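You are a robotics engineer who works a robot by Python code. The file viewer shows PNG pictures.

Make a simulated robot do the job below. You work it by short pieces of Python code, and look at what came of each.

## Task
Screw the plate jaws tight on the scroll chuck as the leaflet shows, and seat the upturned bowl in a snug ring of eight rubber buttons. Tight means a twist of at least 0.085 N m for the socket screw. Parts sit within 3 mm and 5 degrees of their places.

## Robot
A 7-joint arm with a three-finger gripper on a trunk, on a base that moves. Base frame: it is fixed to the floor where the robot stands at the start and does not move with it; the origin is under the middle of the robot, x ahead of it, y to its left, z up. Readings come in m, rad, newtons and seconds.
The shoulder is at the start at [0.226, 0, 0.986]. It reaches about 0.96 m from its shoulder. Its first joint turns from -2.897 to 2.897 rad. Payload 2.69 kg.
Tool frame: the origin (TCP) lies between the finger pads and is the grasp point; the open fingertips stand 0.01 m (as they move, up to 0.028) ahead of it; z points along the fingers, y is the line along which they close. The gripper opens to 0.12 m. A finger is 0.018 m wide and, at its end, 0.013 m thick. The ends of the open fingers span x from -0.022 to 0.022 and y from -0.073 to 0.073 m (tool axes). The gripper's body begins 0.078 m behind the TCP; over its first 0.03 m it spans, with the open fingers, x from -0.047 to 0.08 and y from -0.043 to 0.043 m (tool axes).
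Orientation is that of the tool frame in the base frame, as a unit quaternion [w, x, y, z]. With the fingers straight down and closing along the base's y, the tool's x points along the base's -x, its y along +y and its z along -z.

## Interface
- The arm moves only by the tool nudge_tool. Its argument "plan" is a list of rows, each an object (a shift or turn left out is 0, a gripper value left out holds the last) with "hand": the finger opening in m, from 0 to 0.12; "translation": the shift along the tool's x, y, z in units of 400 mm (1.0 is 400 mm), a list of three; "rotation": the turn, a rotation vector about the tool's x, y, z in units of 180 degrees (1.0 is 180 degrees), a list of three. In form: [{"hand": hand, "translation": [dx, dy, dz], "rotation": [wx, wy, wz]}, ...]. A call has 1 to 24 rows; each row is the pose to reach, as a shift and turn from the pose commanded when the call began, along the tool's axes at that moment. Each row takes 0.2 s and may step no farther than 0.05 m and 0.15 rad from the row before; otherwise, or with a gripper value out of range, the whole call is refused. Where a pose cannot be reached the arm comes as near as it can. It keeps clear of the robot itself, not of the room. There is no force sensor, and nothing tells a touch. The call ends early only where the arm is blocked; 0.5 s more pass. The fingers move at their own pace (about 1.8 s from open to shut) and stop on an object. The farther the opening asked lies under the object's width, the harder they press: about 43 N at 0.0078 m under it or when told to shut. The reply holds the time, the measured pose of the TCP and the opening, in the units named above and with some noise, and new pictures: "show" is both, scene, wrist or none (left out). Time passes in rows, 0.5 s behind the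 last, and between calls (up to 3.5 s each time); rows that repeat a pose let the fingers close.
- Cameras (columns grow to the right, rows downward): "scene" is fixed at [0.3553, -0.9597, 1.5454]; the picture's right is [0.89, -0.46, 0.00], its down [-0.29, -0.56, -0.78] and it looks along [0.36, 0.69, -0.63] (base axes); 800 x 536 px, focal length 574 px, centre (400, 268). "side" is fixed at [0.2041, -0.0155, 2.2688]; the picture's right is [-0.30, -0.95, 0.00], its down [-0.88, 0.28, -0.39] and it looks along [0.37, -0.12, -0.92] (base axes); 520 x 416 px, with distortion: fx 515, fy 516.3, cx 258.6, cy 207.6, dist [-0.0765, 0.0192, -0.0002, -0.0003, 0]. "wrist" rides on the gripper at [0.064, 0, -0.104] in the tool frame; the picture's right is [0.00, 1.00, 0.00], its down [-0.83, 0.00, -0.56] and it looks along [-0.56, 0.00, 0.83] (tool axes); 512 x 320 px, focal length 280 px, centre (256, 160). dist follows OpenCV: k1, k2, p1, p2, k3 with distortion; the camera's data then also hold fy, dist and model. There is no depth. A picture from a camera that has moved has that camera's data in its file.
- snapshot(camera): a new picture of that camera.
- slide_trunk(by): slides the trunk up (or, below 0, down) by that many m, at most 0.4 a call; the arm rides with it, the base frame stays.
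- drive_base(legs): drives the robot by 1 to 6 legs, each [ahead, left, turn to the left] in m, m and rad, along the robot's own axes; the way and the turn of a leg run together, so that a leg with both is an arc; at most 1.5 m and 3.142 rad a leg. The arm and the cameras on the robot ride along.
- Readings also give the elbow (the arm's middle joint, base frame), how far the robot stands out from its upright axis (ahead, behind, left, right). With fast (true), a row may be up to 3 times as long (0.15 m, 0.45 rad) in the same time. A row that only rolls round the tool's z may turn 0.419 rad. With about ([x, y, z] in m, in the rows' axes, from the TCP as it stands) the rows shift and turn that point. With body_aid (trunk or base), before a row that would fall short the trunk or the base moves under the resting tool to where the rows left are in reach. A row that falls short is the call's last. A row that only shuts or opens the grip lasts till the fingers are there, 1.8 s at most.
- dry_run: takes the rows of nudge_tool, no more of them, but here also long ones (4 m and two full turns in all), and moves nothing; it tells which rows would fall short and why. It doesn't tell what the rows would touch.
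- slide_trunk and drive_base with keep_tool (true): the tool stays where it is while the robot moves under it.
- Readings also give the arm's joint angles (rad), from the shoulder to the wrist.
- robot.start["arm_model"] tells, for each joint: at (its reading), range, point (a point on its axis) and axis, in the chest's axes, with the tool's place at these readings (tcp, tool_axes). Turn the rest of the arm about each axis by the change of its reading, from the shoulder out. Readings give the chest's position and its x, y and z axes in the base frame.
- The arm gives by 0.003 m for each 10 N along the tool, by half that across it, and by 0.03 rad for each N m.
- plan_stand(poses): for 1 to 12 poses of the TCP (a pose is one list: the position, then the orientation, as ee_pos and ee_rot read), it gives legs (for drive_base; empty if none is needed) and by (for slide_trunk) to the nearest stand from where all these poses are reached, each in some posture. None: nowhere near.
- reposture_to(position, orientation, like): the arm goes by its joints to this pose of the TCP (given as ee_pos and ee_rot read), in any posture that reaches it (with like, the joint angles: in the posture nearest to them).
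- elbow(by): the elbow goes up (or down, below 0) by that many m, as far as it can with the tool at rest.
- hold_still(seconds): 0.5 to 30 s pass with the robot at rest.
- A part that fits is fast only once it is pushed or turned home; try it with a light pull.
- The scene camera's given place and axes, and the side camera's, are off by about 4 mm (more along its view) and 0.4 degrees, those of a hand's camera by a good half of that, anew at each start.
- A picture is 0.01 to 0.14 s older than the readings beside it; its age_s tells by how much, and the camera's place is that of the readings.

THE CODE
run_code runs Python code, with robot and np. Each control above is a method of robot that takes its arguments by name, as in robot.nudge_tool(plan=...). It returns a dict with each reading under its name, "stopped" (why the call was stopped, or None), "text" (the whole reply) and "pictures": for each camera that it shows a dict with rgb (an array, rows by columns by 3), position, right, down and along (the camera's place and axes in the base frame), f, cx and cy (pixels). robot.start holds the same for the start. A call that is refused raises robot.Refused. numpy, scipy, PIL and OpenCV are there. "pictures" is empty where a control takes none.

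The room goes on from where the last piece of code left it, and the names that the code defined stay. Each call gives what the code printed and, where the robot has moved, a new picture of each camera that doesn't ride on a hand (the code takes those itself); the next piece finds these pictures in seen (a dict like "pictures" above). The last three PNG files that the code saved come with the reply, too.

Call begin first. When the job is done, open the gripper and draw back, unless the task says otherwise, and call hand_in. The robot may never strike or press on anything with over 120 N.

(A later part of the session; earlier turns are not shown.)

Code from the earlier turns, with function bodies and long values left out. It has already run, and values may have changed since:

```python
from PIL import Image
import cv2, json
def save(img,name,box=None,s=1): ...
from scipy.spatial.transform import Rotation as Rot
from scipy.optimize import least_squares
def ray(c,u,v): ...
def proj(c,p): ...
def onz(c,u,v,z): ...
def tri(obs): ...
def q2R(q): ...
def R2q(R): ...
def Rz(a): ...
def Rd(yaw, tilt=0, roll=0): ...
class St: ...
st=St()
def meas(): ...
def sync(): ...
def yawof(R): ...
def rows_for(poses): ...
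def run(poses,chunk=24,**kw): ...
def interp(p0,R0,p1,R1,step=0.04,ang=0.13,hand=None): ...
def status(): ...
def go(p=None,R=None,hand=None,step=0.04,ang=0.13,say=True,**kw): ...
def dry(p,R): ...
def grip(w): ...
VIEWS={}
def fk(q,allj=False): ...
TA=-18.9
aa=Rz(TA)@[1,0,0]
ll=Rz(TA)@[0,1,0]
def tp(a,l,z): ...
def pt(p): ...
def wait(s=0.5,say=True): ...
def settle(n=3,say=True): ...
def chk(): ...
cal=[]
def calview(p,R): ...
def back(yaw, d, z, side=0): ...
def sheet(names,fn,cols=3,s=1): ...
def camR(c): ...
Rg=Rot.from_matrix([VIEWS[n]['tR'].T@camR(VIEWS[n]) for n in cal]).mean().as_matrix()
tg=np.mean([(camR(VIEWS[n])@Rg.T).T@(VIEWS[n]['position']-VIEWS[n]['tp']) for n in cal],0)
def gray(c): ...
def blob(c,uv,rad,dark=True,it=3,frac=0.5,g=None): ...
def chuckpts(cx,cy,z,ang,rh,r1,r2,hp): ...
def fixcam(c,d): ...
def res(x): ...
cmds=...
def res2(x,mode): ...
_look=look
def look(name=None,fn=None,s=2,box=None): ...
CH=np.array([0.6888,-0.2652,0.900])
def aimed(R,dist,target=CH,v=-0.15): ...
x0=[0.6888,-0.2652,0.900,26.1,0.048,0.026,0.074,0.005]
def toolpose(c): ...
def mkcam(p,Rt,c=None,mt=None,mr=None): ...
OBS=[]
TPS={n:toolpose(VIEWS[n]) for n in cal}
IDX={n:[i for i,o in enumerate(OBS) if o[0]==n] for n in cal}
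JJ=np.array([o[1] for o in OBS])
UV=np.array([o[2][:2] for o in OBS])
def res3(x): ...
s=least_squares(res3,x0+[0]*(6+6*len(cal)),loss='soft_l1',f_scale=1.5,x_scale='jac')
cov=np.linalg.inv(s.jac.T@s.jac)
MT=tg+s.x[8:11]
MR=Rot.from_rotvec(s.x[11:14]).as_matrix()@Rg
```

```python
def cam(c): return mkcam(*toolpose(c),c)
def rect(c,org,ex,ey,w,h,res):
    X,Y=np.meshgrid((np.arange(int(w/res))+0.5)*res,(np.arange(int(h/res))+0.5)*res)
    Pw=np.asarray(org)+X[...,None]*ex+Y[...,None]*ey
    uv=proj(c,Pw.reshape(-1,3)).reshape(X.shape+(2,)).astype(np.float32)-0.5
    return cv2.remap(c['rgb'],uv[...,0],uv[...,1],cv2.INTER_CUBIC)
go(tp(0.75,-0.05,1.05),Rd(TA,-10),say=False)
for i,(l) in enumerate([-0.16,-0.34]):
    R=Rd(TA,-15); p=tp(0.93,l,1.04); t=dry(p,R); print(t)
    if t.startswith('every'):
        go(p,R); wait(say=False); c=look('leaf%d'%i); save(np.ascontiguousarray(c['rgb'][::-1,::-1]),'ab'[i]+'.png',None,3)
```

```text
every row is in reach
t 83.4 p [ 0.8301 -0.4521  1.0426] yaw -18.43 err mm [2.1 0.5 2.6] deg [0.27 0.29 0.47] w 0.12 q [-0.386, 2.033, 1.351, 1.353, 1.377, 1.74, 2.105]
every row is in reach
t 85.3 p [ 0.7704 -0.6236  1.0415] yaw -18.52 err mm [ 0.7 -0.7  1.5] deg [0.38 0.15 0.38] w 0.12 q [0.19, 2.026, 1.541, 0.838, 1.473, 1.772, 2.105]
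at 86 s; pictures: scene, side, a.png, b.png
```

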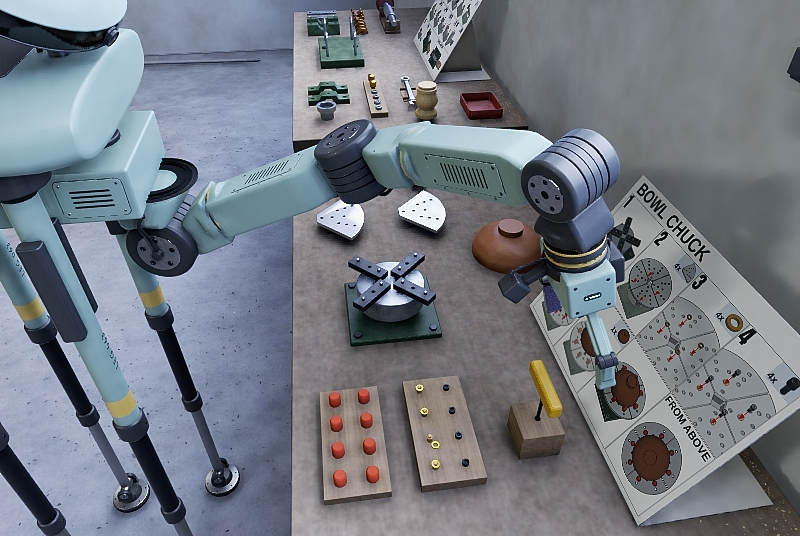

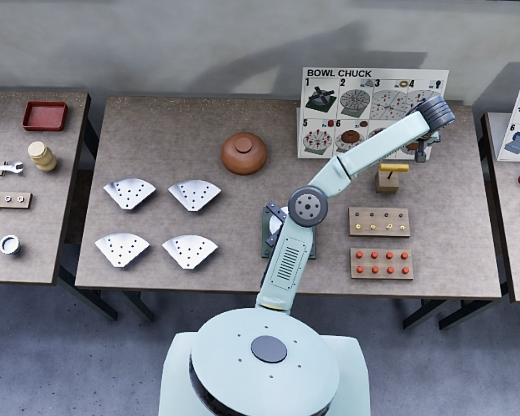

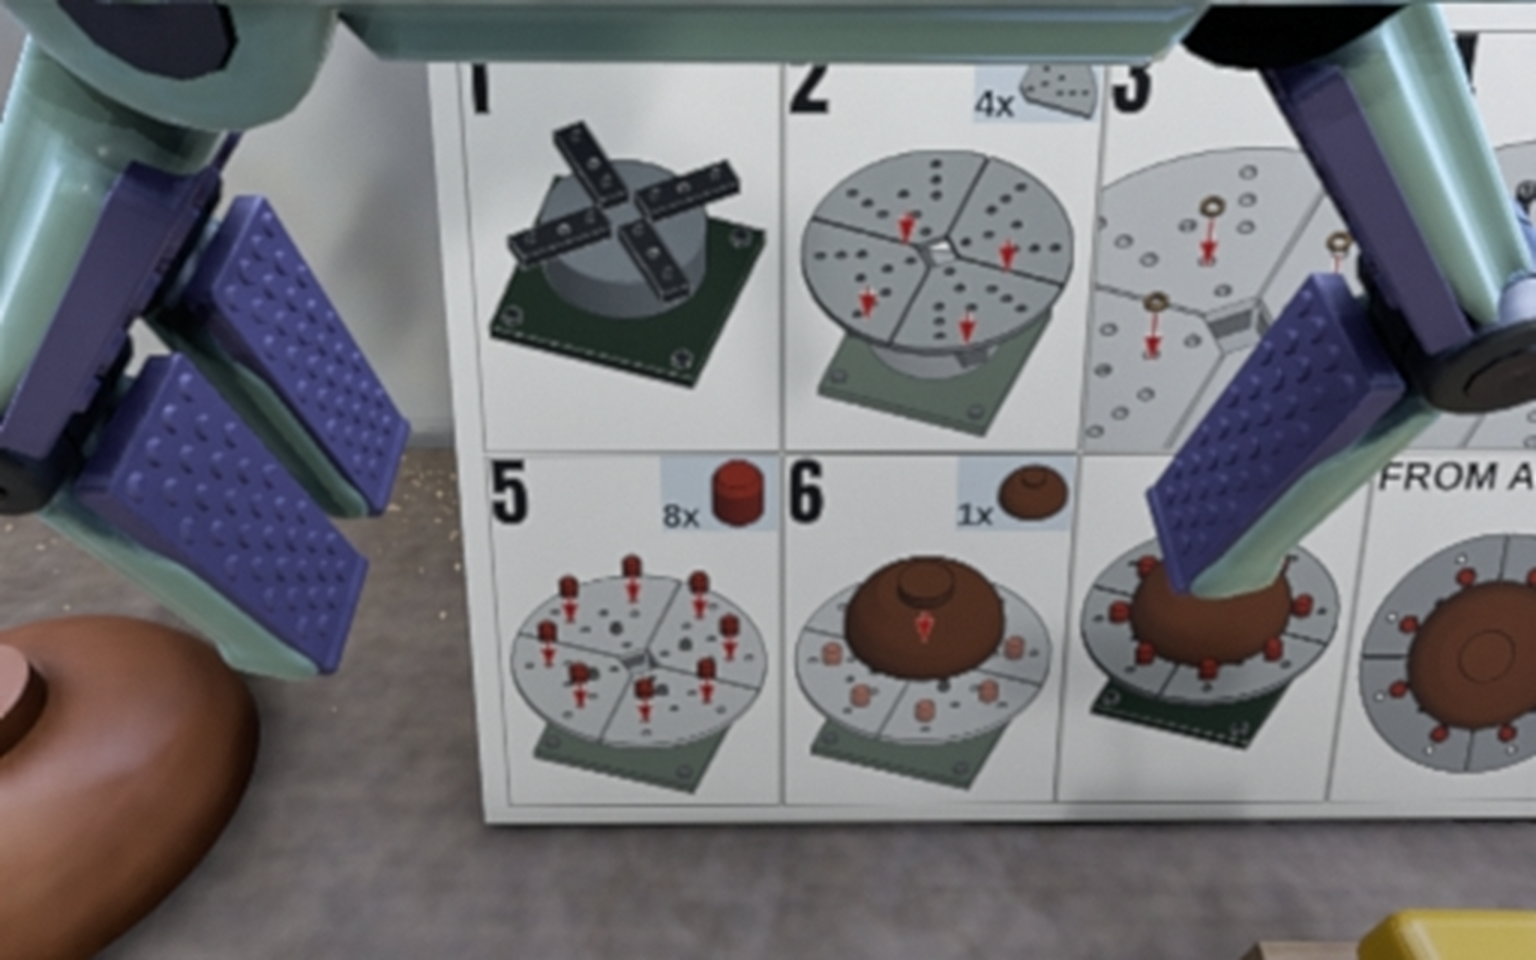

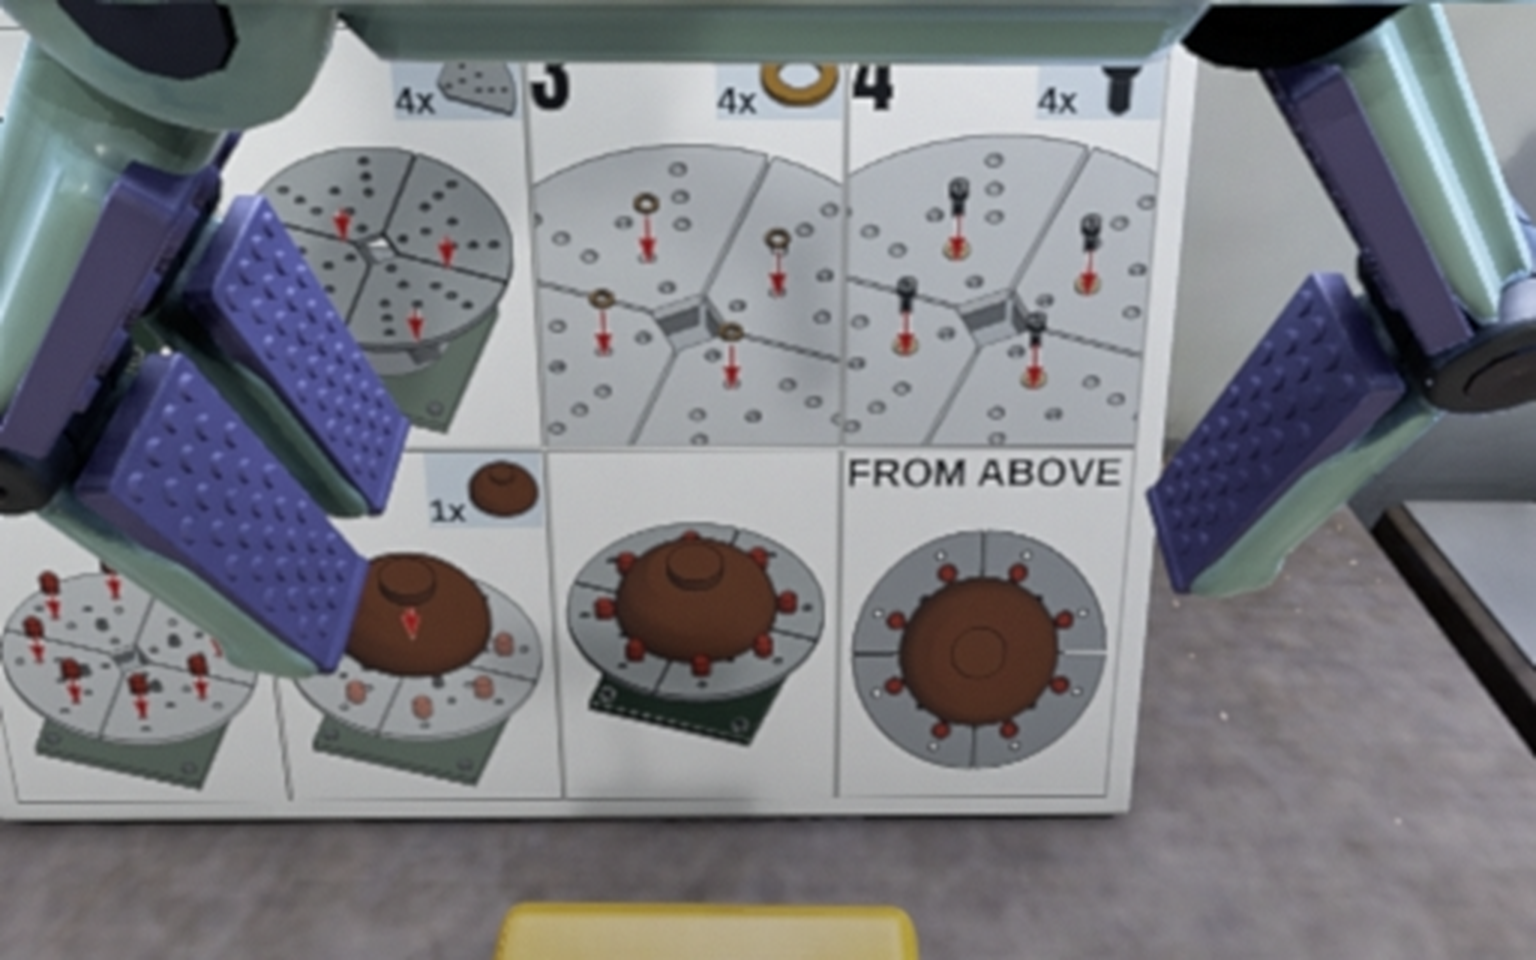

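```python
go(tp(0.82,-0.33,1.02),Rd(TA)); wait(say=False); look('key0')
go(tp(0.87,-0.33,0.98),Rd(TA)); wait(say=False); look('key1')
go(tp(0.74,-0.30,1.0),Rd(TA),say=False)
go(tp(0.73,-0.30,0.90),Rd(TA)); wait(say=False); look('ws0')
go(tp(0.62,-0.30,0.90),Rd(TA)); wait(say=False); look('bt0')
sheet(['key0','key1'],'a.png',2,1.5); save(VIEWS['ws0']['rgb'],'b.png',None,3); save(VIEWS['bt0']['rgb'],'c.png',None,2)
```

```text
t 86.7 p [ 0.6723 -0.5808  1.0189] yaw -18.89 err mm [ 3.4 -3.  -1.1] deg [-0.09 -0.57  0.01] w 0.12 q [0.045, 1.99, 1.407, 1.173, 1.243, 1.868, 1.838]
t 88.2 p [ 0.7194 -0.5957  0.9796] yaw -18.89 err mm [ 3.2 -1.7 -0.4] deg [ 0.11 -0.02  0.01] w 0.12 q [0.084, 1.923, 1.47, 1.035, 1.311, 1.833, 1.967]
t 91.0 p [ 0.5966 -0.5218  0.9016] yaw -18.87 err mm [ 3.1 -1.5  1.6] deg [-0.   -0.    0.03] w 0.12 q [-0.161, 1.869, 1.429, 1.752, 1.253, 1.651, 1.513]
t 92.5 p [ 0.4933 -0.4885  0.9015] yaw -18.64 err mm [ 3.9 -3.8  1.5] deg [-0.19 -0.43  0.26] w 0.12 q [-0.129, 1.913, 1.372, 2.007, 1.185, 1.6, 1.22]
at 93 s; pictures: scene, side, a.png, b.png, c.png
```

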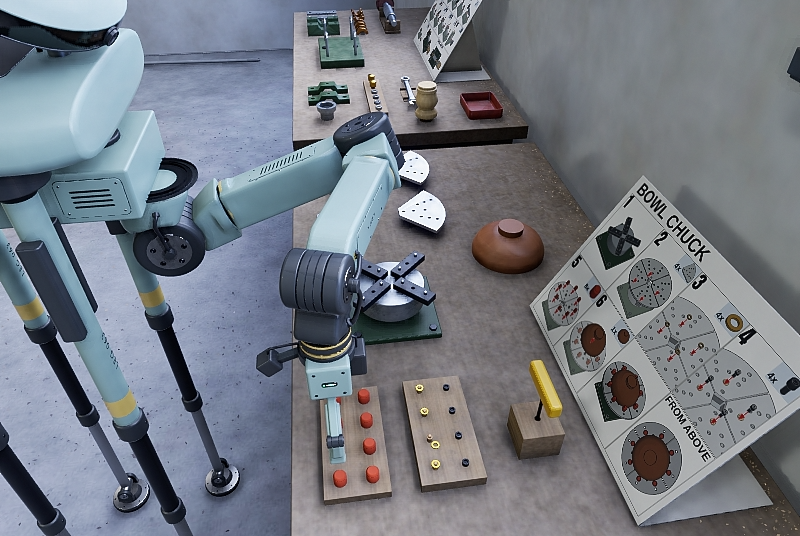

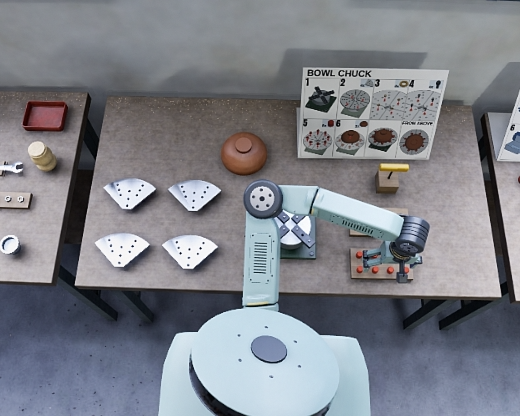

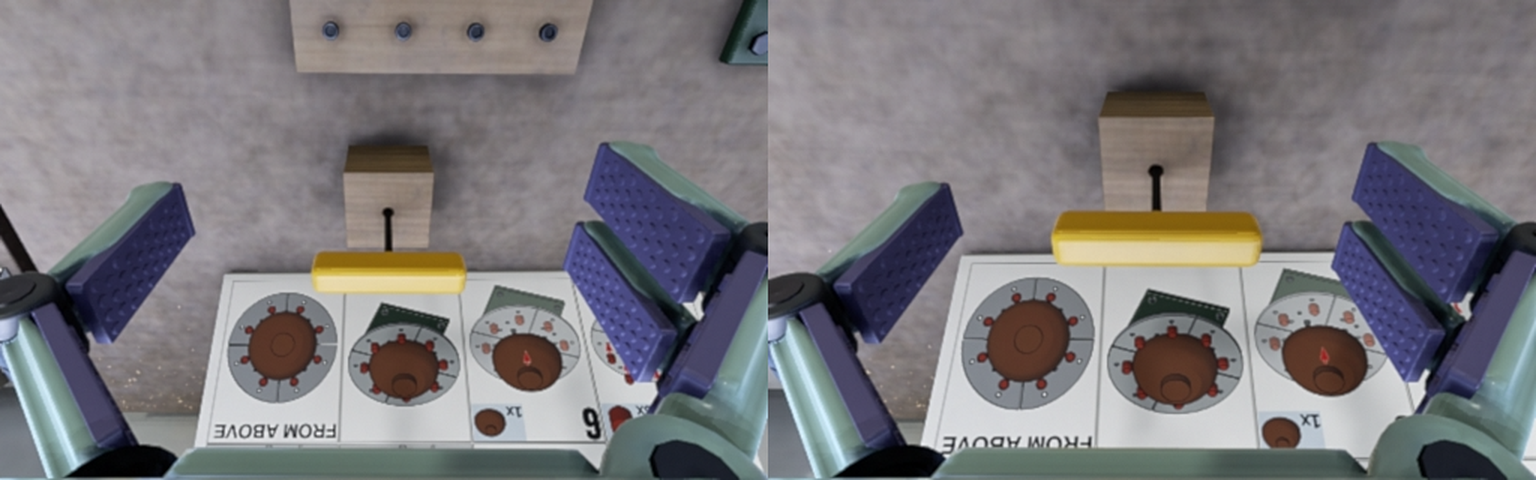

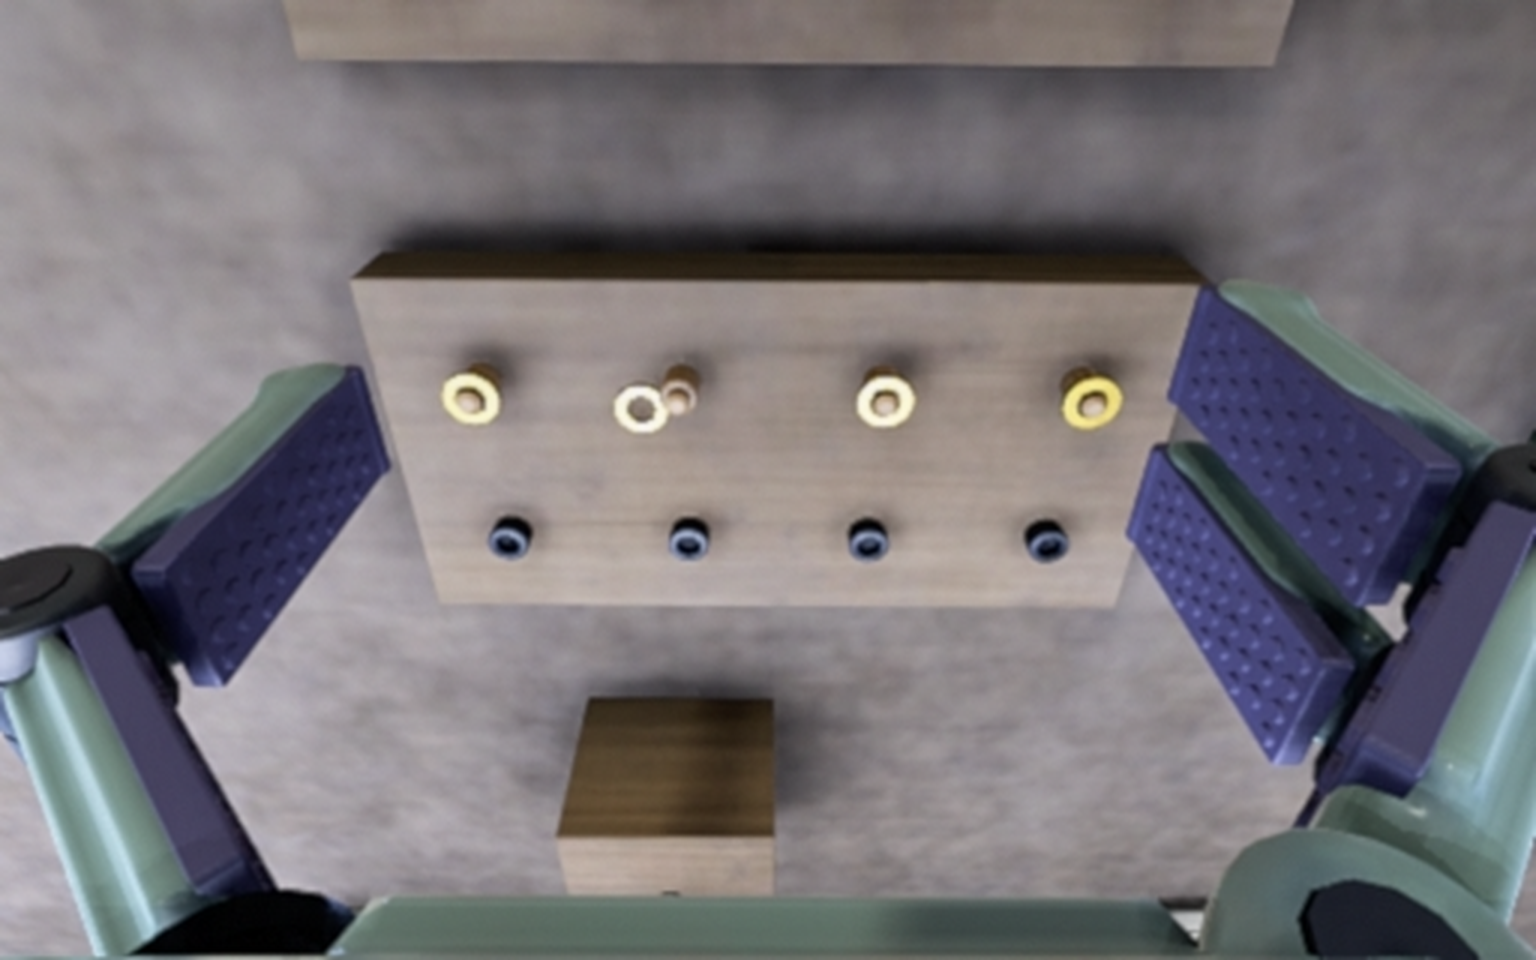

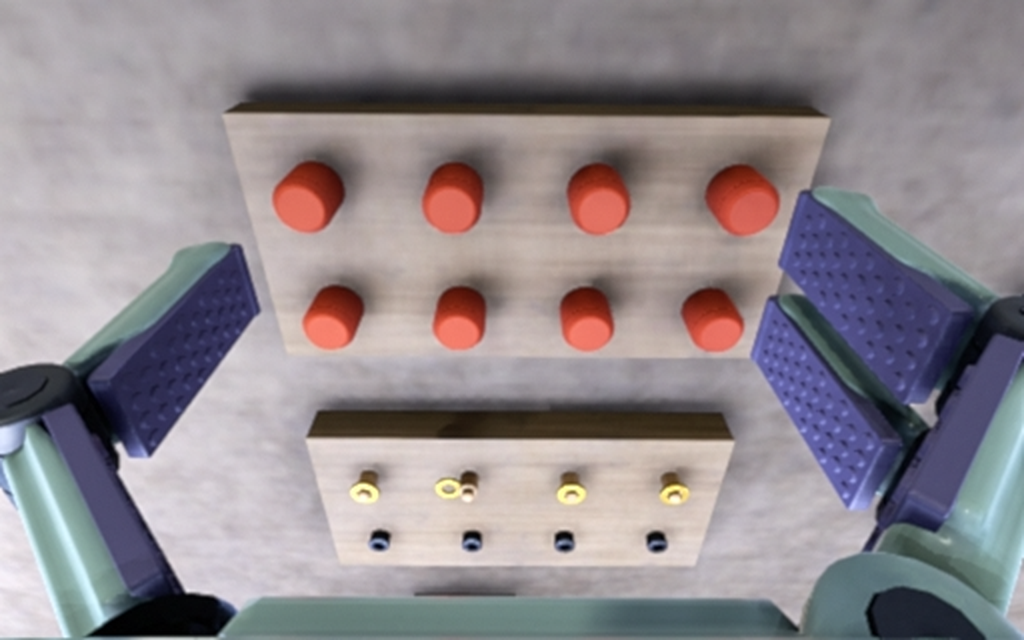

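```python
go(tp(0.62,-0.30,1.0),Rd(TA),say=False)
go(tp(0.68,0.10,1.02),Rd(TA+90))
for w in [0.1,0.06,0.03,0.015,0.008,0.0]:
    grip(w); wait(say=False); look('g%d'%(w*1000))
sheet(['g100','g60','g30','g15','g8','g0'],'a.png',3,1)
save(VIEWS['g15']['rgb'],'b.png',(156,100,356,320),5)
save(VIEWS['g0']['rgb'],'c.png',(156,100,356,320),5)
```

```text
t 97.0 p [ 0.6756 -0.1252  1.02  ] yaw 71.20 err mm [-0.1  0.5  0. ] deg [ 0.07 -0.09  0.1 ] w 0.12 q [-1.41, 1.936, 0.932, 2.131, 0.899, 1.857, 0.625]
t 97.7 p [ 0.6758 -0.1254  1.0202] yaw 71.20 err mm [0.1 0.3 0.2] deg [ 0.07 -0.09  0.1 ] w 0.0998 q [-1.41, 1.936, 0.932, 2.129, 0.899, 1.857, 0.625]
t 99.2 p [ 0.6758 -0.1254  1.0202] yaw 71.20 err mm [0.1 0.3 0.2] deg [ 0.07 -0.09  0.1 ] w 0.0601 q [-1.408, 1.936, 0.932, 2.129, 0.899, 1.857, 0.625]
t 100.7 p [ 0.6758 -0.1254  1.0202] yaw 71.20 err mm [0.1 0.3 0.2] deg [ 0.07 -0.09  0.1 ] w 0.0299 q [-1.408, 1.936, 0.932, 2.129, 0.899, 1.857, 0.625]
t 101.8 p [ 0.6758 -0.1254  1.0202] yaw 71.20 err mm [0.1 0.3 0.2] deg [ 0.07 -0.09  0.1 ] w 0.0149 q [-1.408, 1.936, 0.932, 2.129, 0.899, 1.857, 0.625]
t 103.0 p [ 0.6758 -0.1254  1.0202] yaw 71.20 err mm [0.1 0.3 0.2] deg [ 0.07 -0.09  0.1 ] w 0.0075 q [-1.408, 1.936, 0.932, 2.129, 0.899, 1.857, 0.625]
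t 104.0 p [ 0.6758 -0.1254  1.0202] yaw 71.20 err mm [0.1 0.3 0.2] deg [ 0.07 -0.09  0.1 ] w 0.0 q [-1.408, 1.936, 0.932, 2.129, 0.899, 1.857, 0.625]
at 105 s; pictures: scene, side, a.png, b.png, c.png
```

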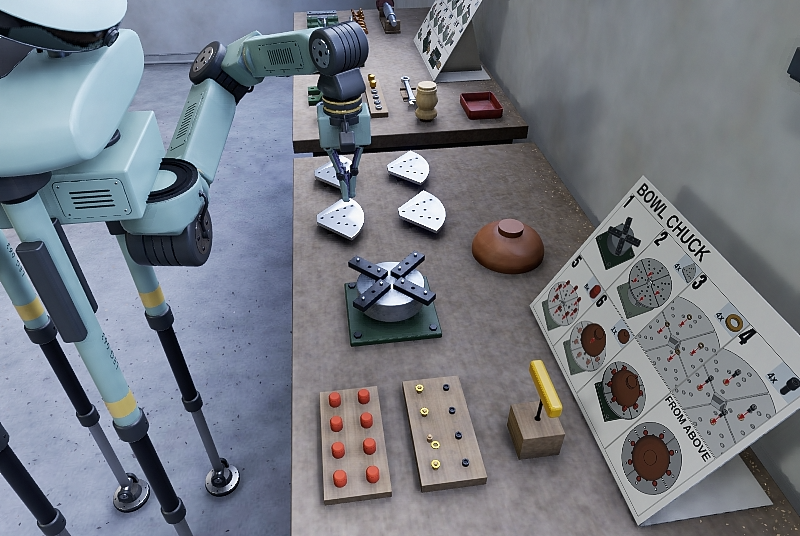

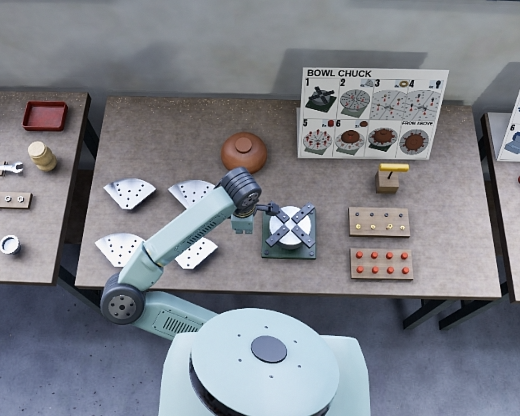

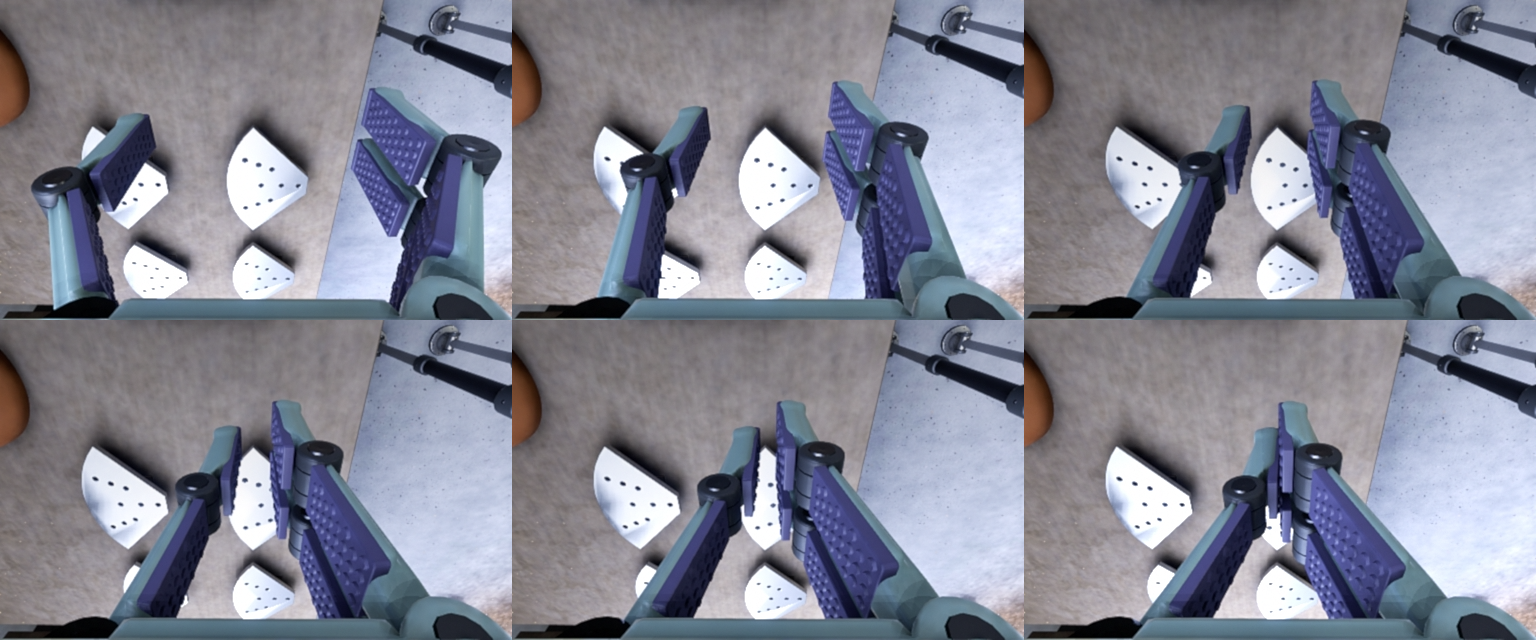

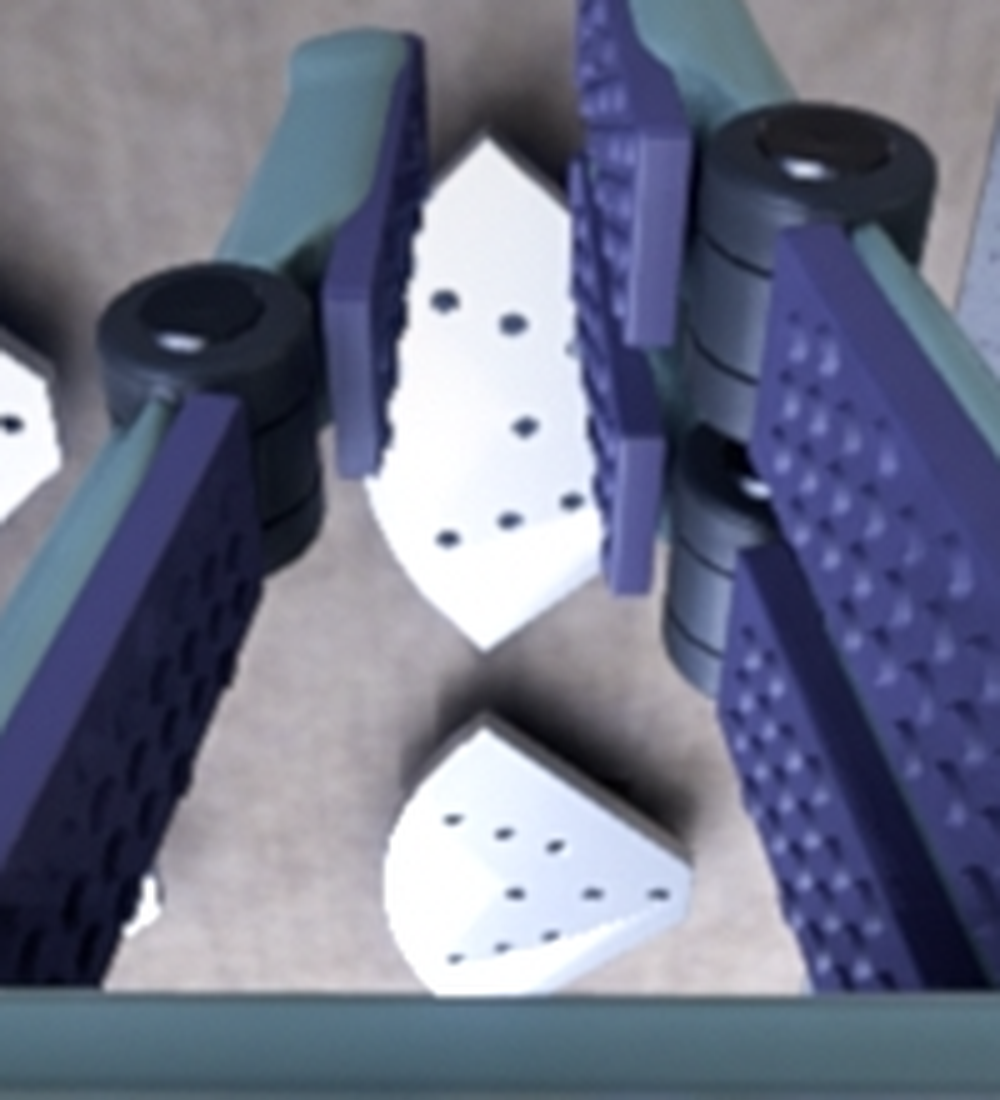

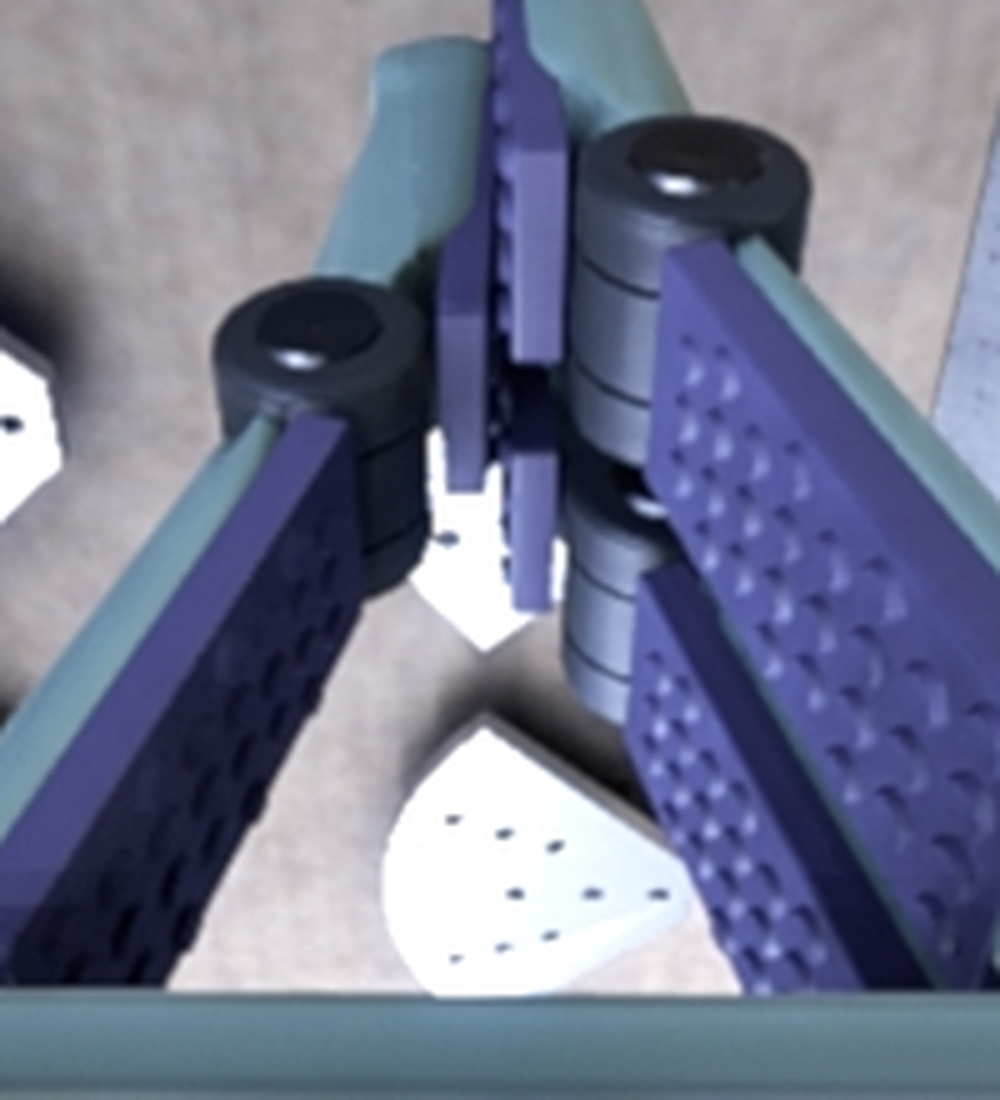

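```python
TC=mkcam(np.zeros(3),np.eye(3))
def onplane(c,u,v,ax,val):
    o,d=ray(c,u,v); return o+d*(val-o[ax])/d[ax]
ims=[]
for n,(u,v) in [('k0',(402,96)),('g100',(370,89)),('g60',(322,83)),('g30',(290,81)),('g15',(274,81)),('g0',(256,83))]:
    im=Image.fromarray(VIEWS[n]['rgb']).crop((u-20,v-12,u+30,v+68)).resize((250*1,400),Image.LANCZOS); ims.append(np.array(im))
for n,(u,v) in [('k0',(120,122)),('g100',(149,115)),('g60',(194,108)),('g30',(225,107)),('g15',(240,107)),('g0',(255,108))]:
    im=Image.fromarray(VIEWS[n]['rgb']).crop((u-30,v-12,u+20,v+68)).resize((250*1,400),Image.LANCZOS); ims.append(np.array(im))
sheet(ims,'a.png',6)
for u,v in [(402,96),(370,89),(322,83),(290,81),(274,81),(256,83)]: print(onplane(TC,u,v,0,0.022)*1e3)
for u,v in [(120,122),(149,115),(194,108),(225,107),(240,107),(255,108)]: print(onplane(TC,u,v,0,0.009)*1e3)
for u,v in [(390,133),(385,148),(376,178)]: print(onplane(TC,u,v,1,0.06)*1e3)
for u,v in [(129.5,155.5),(120,122)]: print(onplane(TC,u,v,1,-0.06)*1e3)
```

```text
[22.     60.034   7.3362]
[22.     49.5805 15.5607]
[22.     30.0801 23.2668]
[22.     15.6169 25.8912]
[22.      8.1259 25.7659]
[22.     -0.2815 22.769 ]
[  9.     -60.1664   8.3154]
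[  9.     -49.7581  15.7616]
[  9.     -30.4699  24.0963]
[  9.     -15.48    25.5191]
[ 9.     -8.1023 25.6161]
[ 9.     -0.7092 24.4843]
[ 4.482  60.      7.8126]
[-3.6125 60.      8.1758]
[-21.0884  60.       8.0571]
[ -8.2221 -60.       7.7721]
[  9.1529 -60.       8.004 ]
at 105 s; pictures: a.png
```

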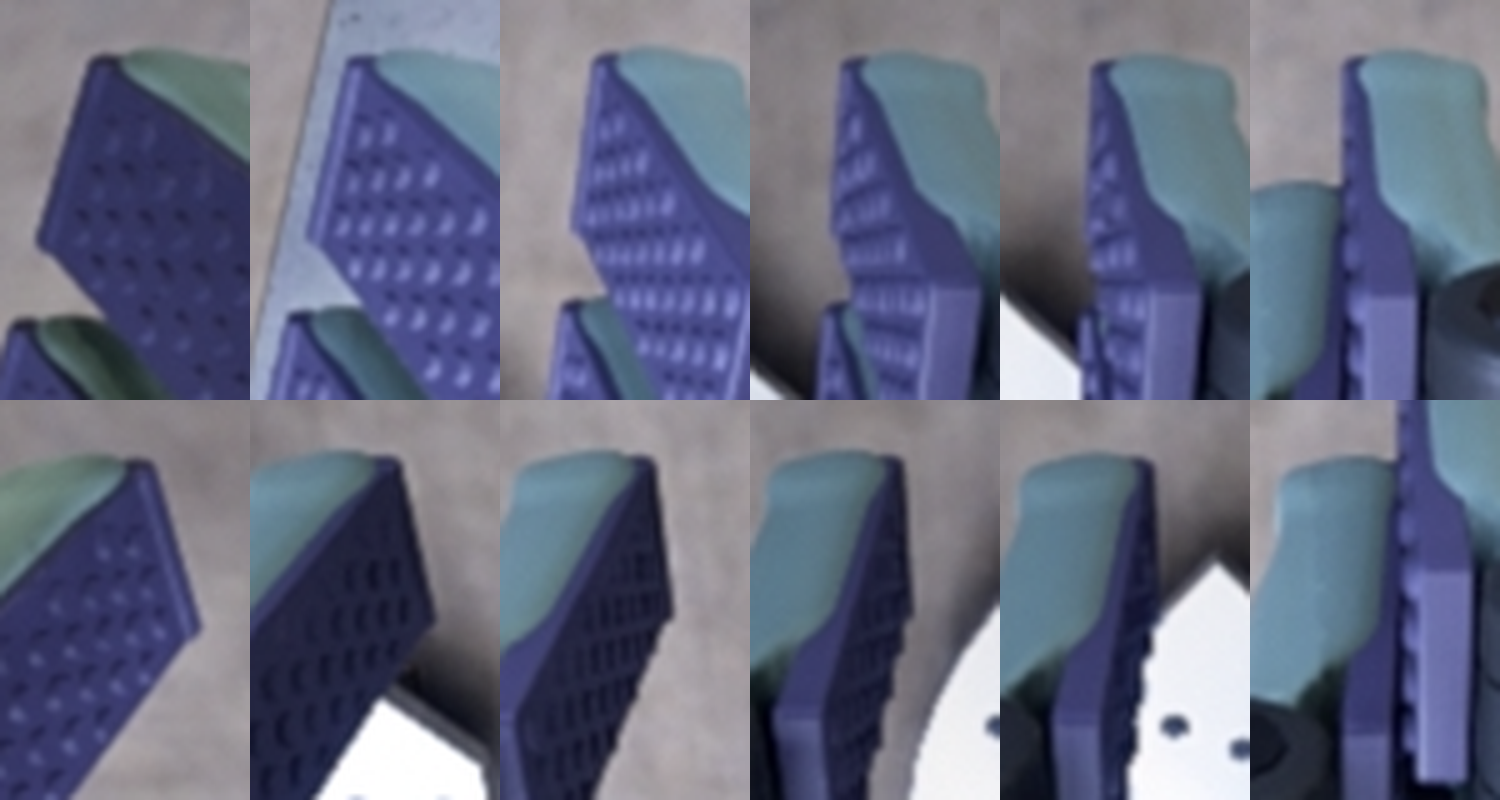

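```python
def tipz(w): return 0.028-(0.0717-np.sqrt(0.0717**2-(w/2-0.0125)**2))
def goyaw(p,yaw1,yaw0=None,hand=None,say=True,step=0.04):
    # upright move with an explicit (unwrapped) yaw
    y0=st.yaw if yaw0 is None else yaw0
    y0=y0+((yawof(st.R)-y0+180)%360-180)
    p=np.array(p,float); n=int(max(1,np.ceil(np.linalg.norm(p-st.p)/step),np.ceil(abs(np.radians(yaw1-y0))/0.135)))
    p0=st.p.copy(); ok=run([(p0+(p-p0)*k/n,Rd(y0+(yaw1-y0)*k/n),hand) for k in range(1,n+1)]); st.yaw=yaw1
    if say: status()
    return ok
st.yaw=TA+90
grip(0.12)
PL={'A':tp(0.665,0.263,0.845),'B':tp(0.659,0.462,0.845),'C':tp(0.84,0.264,0.845),'D':tp(0.835,0.463,0.845)}
pv=[]
for yaw,d,z in [(90,0.015,0.9),(180,0.015,0.9),(270,0.015,0.9)]:
    R=Rd(TA+yaw); goyaw([*(PL['A']+R[:,0]*d)[:2],z],TA+yaw); wait(say=False); n='pA%d'%yaw; look(n); pv.append(n); print(st.r['elbow'])
sheet(pv[:2],'a.png',2,1.5); save(VIEWS[pv[2]]['rgb'],'b.png',None,3)
```

```text
t 106.5 p [ 0.6758 -0.1254  1.0202] yaw 71.20 err mm [0.1 0.3 0.2] deg [ 0.07 -0.09  0.1 ] w 0.1197 q [-1.408, 1.936, 0.932, 2.129, 0.899, 1.857, 0.625]
t 108.1 p [0.7116 0.0193 0.8979] yaw 71.20 err mm [ 2.1  0.1 -2.1] deg [-0.09 -0.07  0.1 ] w 0.1197 q [-1.78, 1.796, 1.241, 2.204, 1.192, 1.691, 1.082]
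[0.4453, 0.2583, 1.0761]
t 111.5 p [0.7285 0.0285 0.9002] yaw 161.36 err mm [-0.  -0.1  0.2] deg [-0.23  0.04  0.26] w 0.1197 q [-1.799, 1.932, 1.323, 2.143, 1.133, 1.573, -0.394]
[0.4379, 0.2421, 1.1208]
t 114.9 p [0.7189 0.0487 0.899 ] yaw -108.64 err mm [-0.3  1.1 -1. ] deg [-0.03 -0.16  0.26] w 0.1197 q [-1.857, 1.915, 1.314, 2.155, 1.147, 1.58, -1.922]
[0.4183, 0.2492, 1.1176]
at 115 s; pictures: scene, side, a.png, b.png
```

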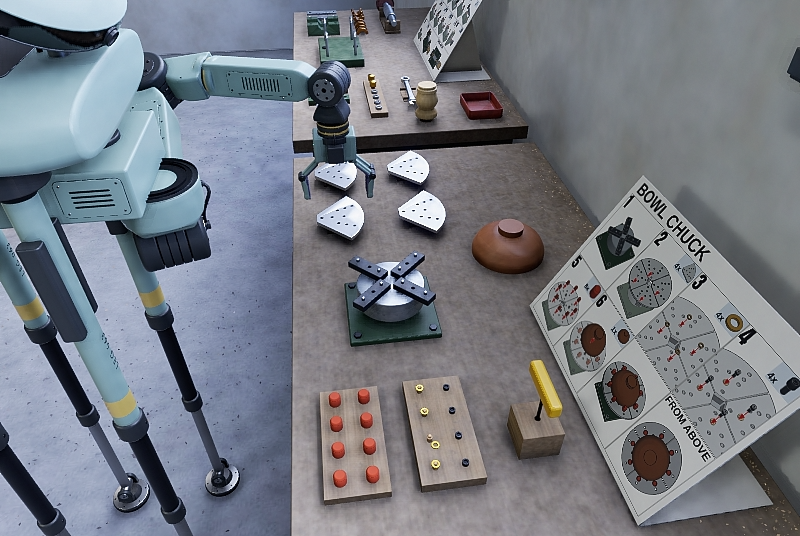

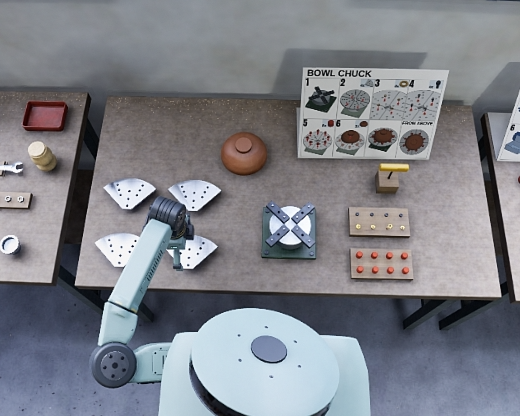

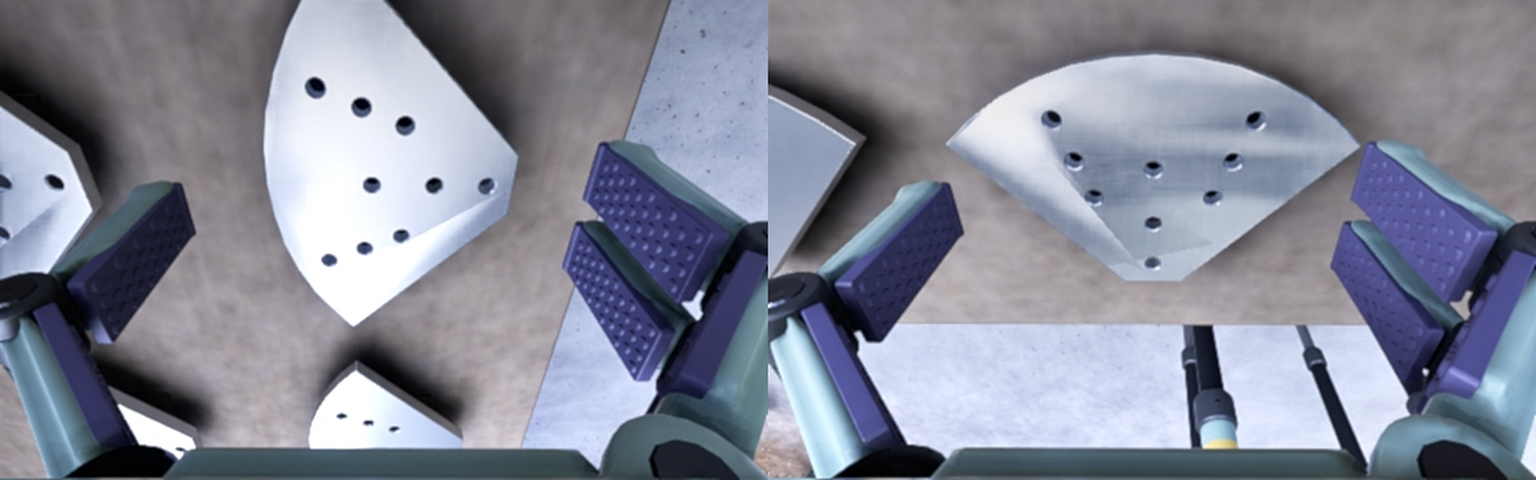

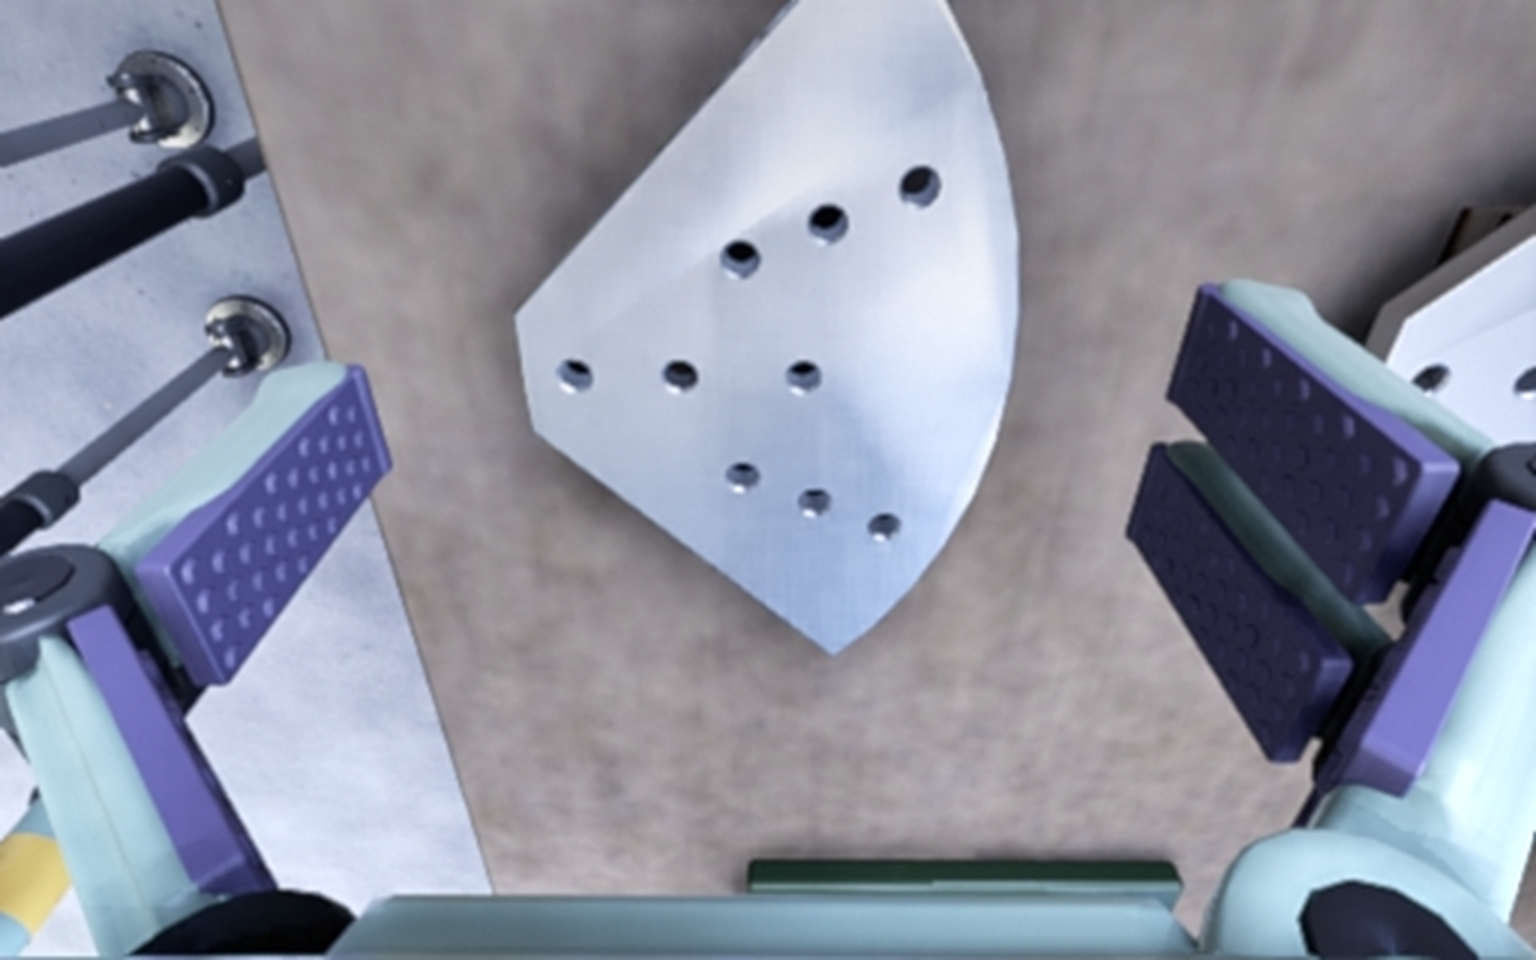

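```python
c1,c2,c3=[cam(VIEWS[n]) for n in pv]
F={'pin1':[(487,186),(1153,263),(575,376)],'scr':[(434,186),(1153,223),(680,376)],'pin2':[(372,185),(1153,170),(803,377)],
'L1':[(405,125),(1095,198),(743,476)],'L2':[(361,107),(1074,162),(814,502)],'L3':[(315,88),(1051,120),(884,527)],
'R1':[(402,237),(1213,198),(740,259)],'R2':[(365,248),(1233,162),(828,224)],'R3':[(329,260),(1256,121),(920,186)],
'tipL':[(519,156),(1124,281),(534,432)],'tipR':[(507,214),(1183,281),(515,319)],'cL':[None,(946,144),(834,656)],'cR':[(353,326),(1361,146),None]}
FP={}
for k,v in F.items():
    o=[]
    if v[0]: o.append((c1,v[0][0]/1.5,v[0][1]/1.5))
    o.append((c2,v[1][0]/1.5-512,v[1][1]/1.5))
    if v[2]: o.append((c3,v[2][0]/3,v[2][1]/3))
    FP[k],e=tri(o); print(k,pt(FP[k]),e)
zt=np.mean([p[2] for p in FP.values()])
print('arc',pt(onz(c3,1010/3,377/3,zt)),pt(onz(c1,266/1.5,185/1.5,zt)))
ims=[rect(c,tp(0.665-0.08,0.263+0.1,zt),aa,-ll,0.16,0.2,0.00032) for c in (c1,c2,c3)]
sheet(ims,'a.png',3)
```

```text
pin1 [0.6241 0.2626 0.8442] [array([ 0.4, -0.3]), array([-0.5,  0. ]), array([0.4, 0.2])]
scr [0.6461 0.2627 0.8441] [array([ 0.3, -0.4]), array([-0.5,  0.2]), array([0.4, 0.2])]
pin2 [0.6717 0.2627 0.8441] [array([ 0.3, -0.1]), array([-0.2, -0. ]), array([0.3, 0.2])]
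L1 [0.6616 0.2567 0.8561] [array([-4.6, 39.8]), array([48.4,  5.3]), array([  3.9, -15. ])]
L2 [0.6779 0.2551 0.8639] [array([-4.6, 55.5]), array([66.5, 10.2]), array([  7.9, -14.5])]
L3 [0.6929 0.2534 0.873 ] [array([-4.2, 72.9]), array([87.4, 18. ]), array([ 12.4, -11.3])]
R1 [0.6619 0.2686 0.8575] [array([ -3.6, -15.6]), array([-50.2,   6. ]), array([ 5.4, 40.7])]
R2 [0.6781 0.2703 0.8644] [array([ -6.9, -14.6]), array([-67.3,  10. ]), array([ 5.3, 55.5])]
R3 [0.6931 0.2723 0.8734] [array([-10.8, -11.1]), array([-88.2,  17.1]), array([ 4.8, 72.9])]
tipL [0.6153 0.2596 0.8483] [array([-4.4, 18.4]), array([23. ,  1.3]), array([ -0.8, -11.2])]
tipR [0.6159 0.2651 0.849 ] [array([  1.4, -11.7]), array([-24. ,   1.3]), array([ 4.9, 19.1])]
cL [0.6937 0.291  0.9393] [array([41.5, 84.3]), array([ 80.9, -31.6])]
cR [0.6951 0.235  0.9402] [array([-79.5, -31.4]), array([-39.7,  81.7])]
arc [0.7068 0.2756 0.869 ] [0.7082 0.2508 0.869 ]
at 115 s; pictures: a.png
```

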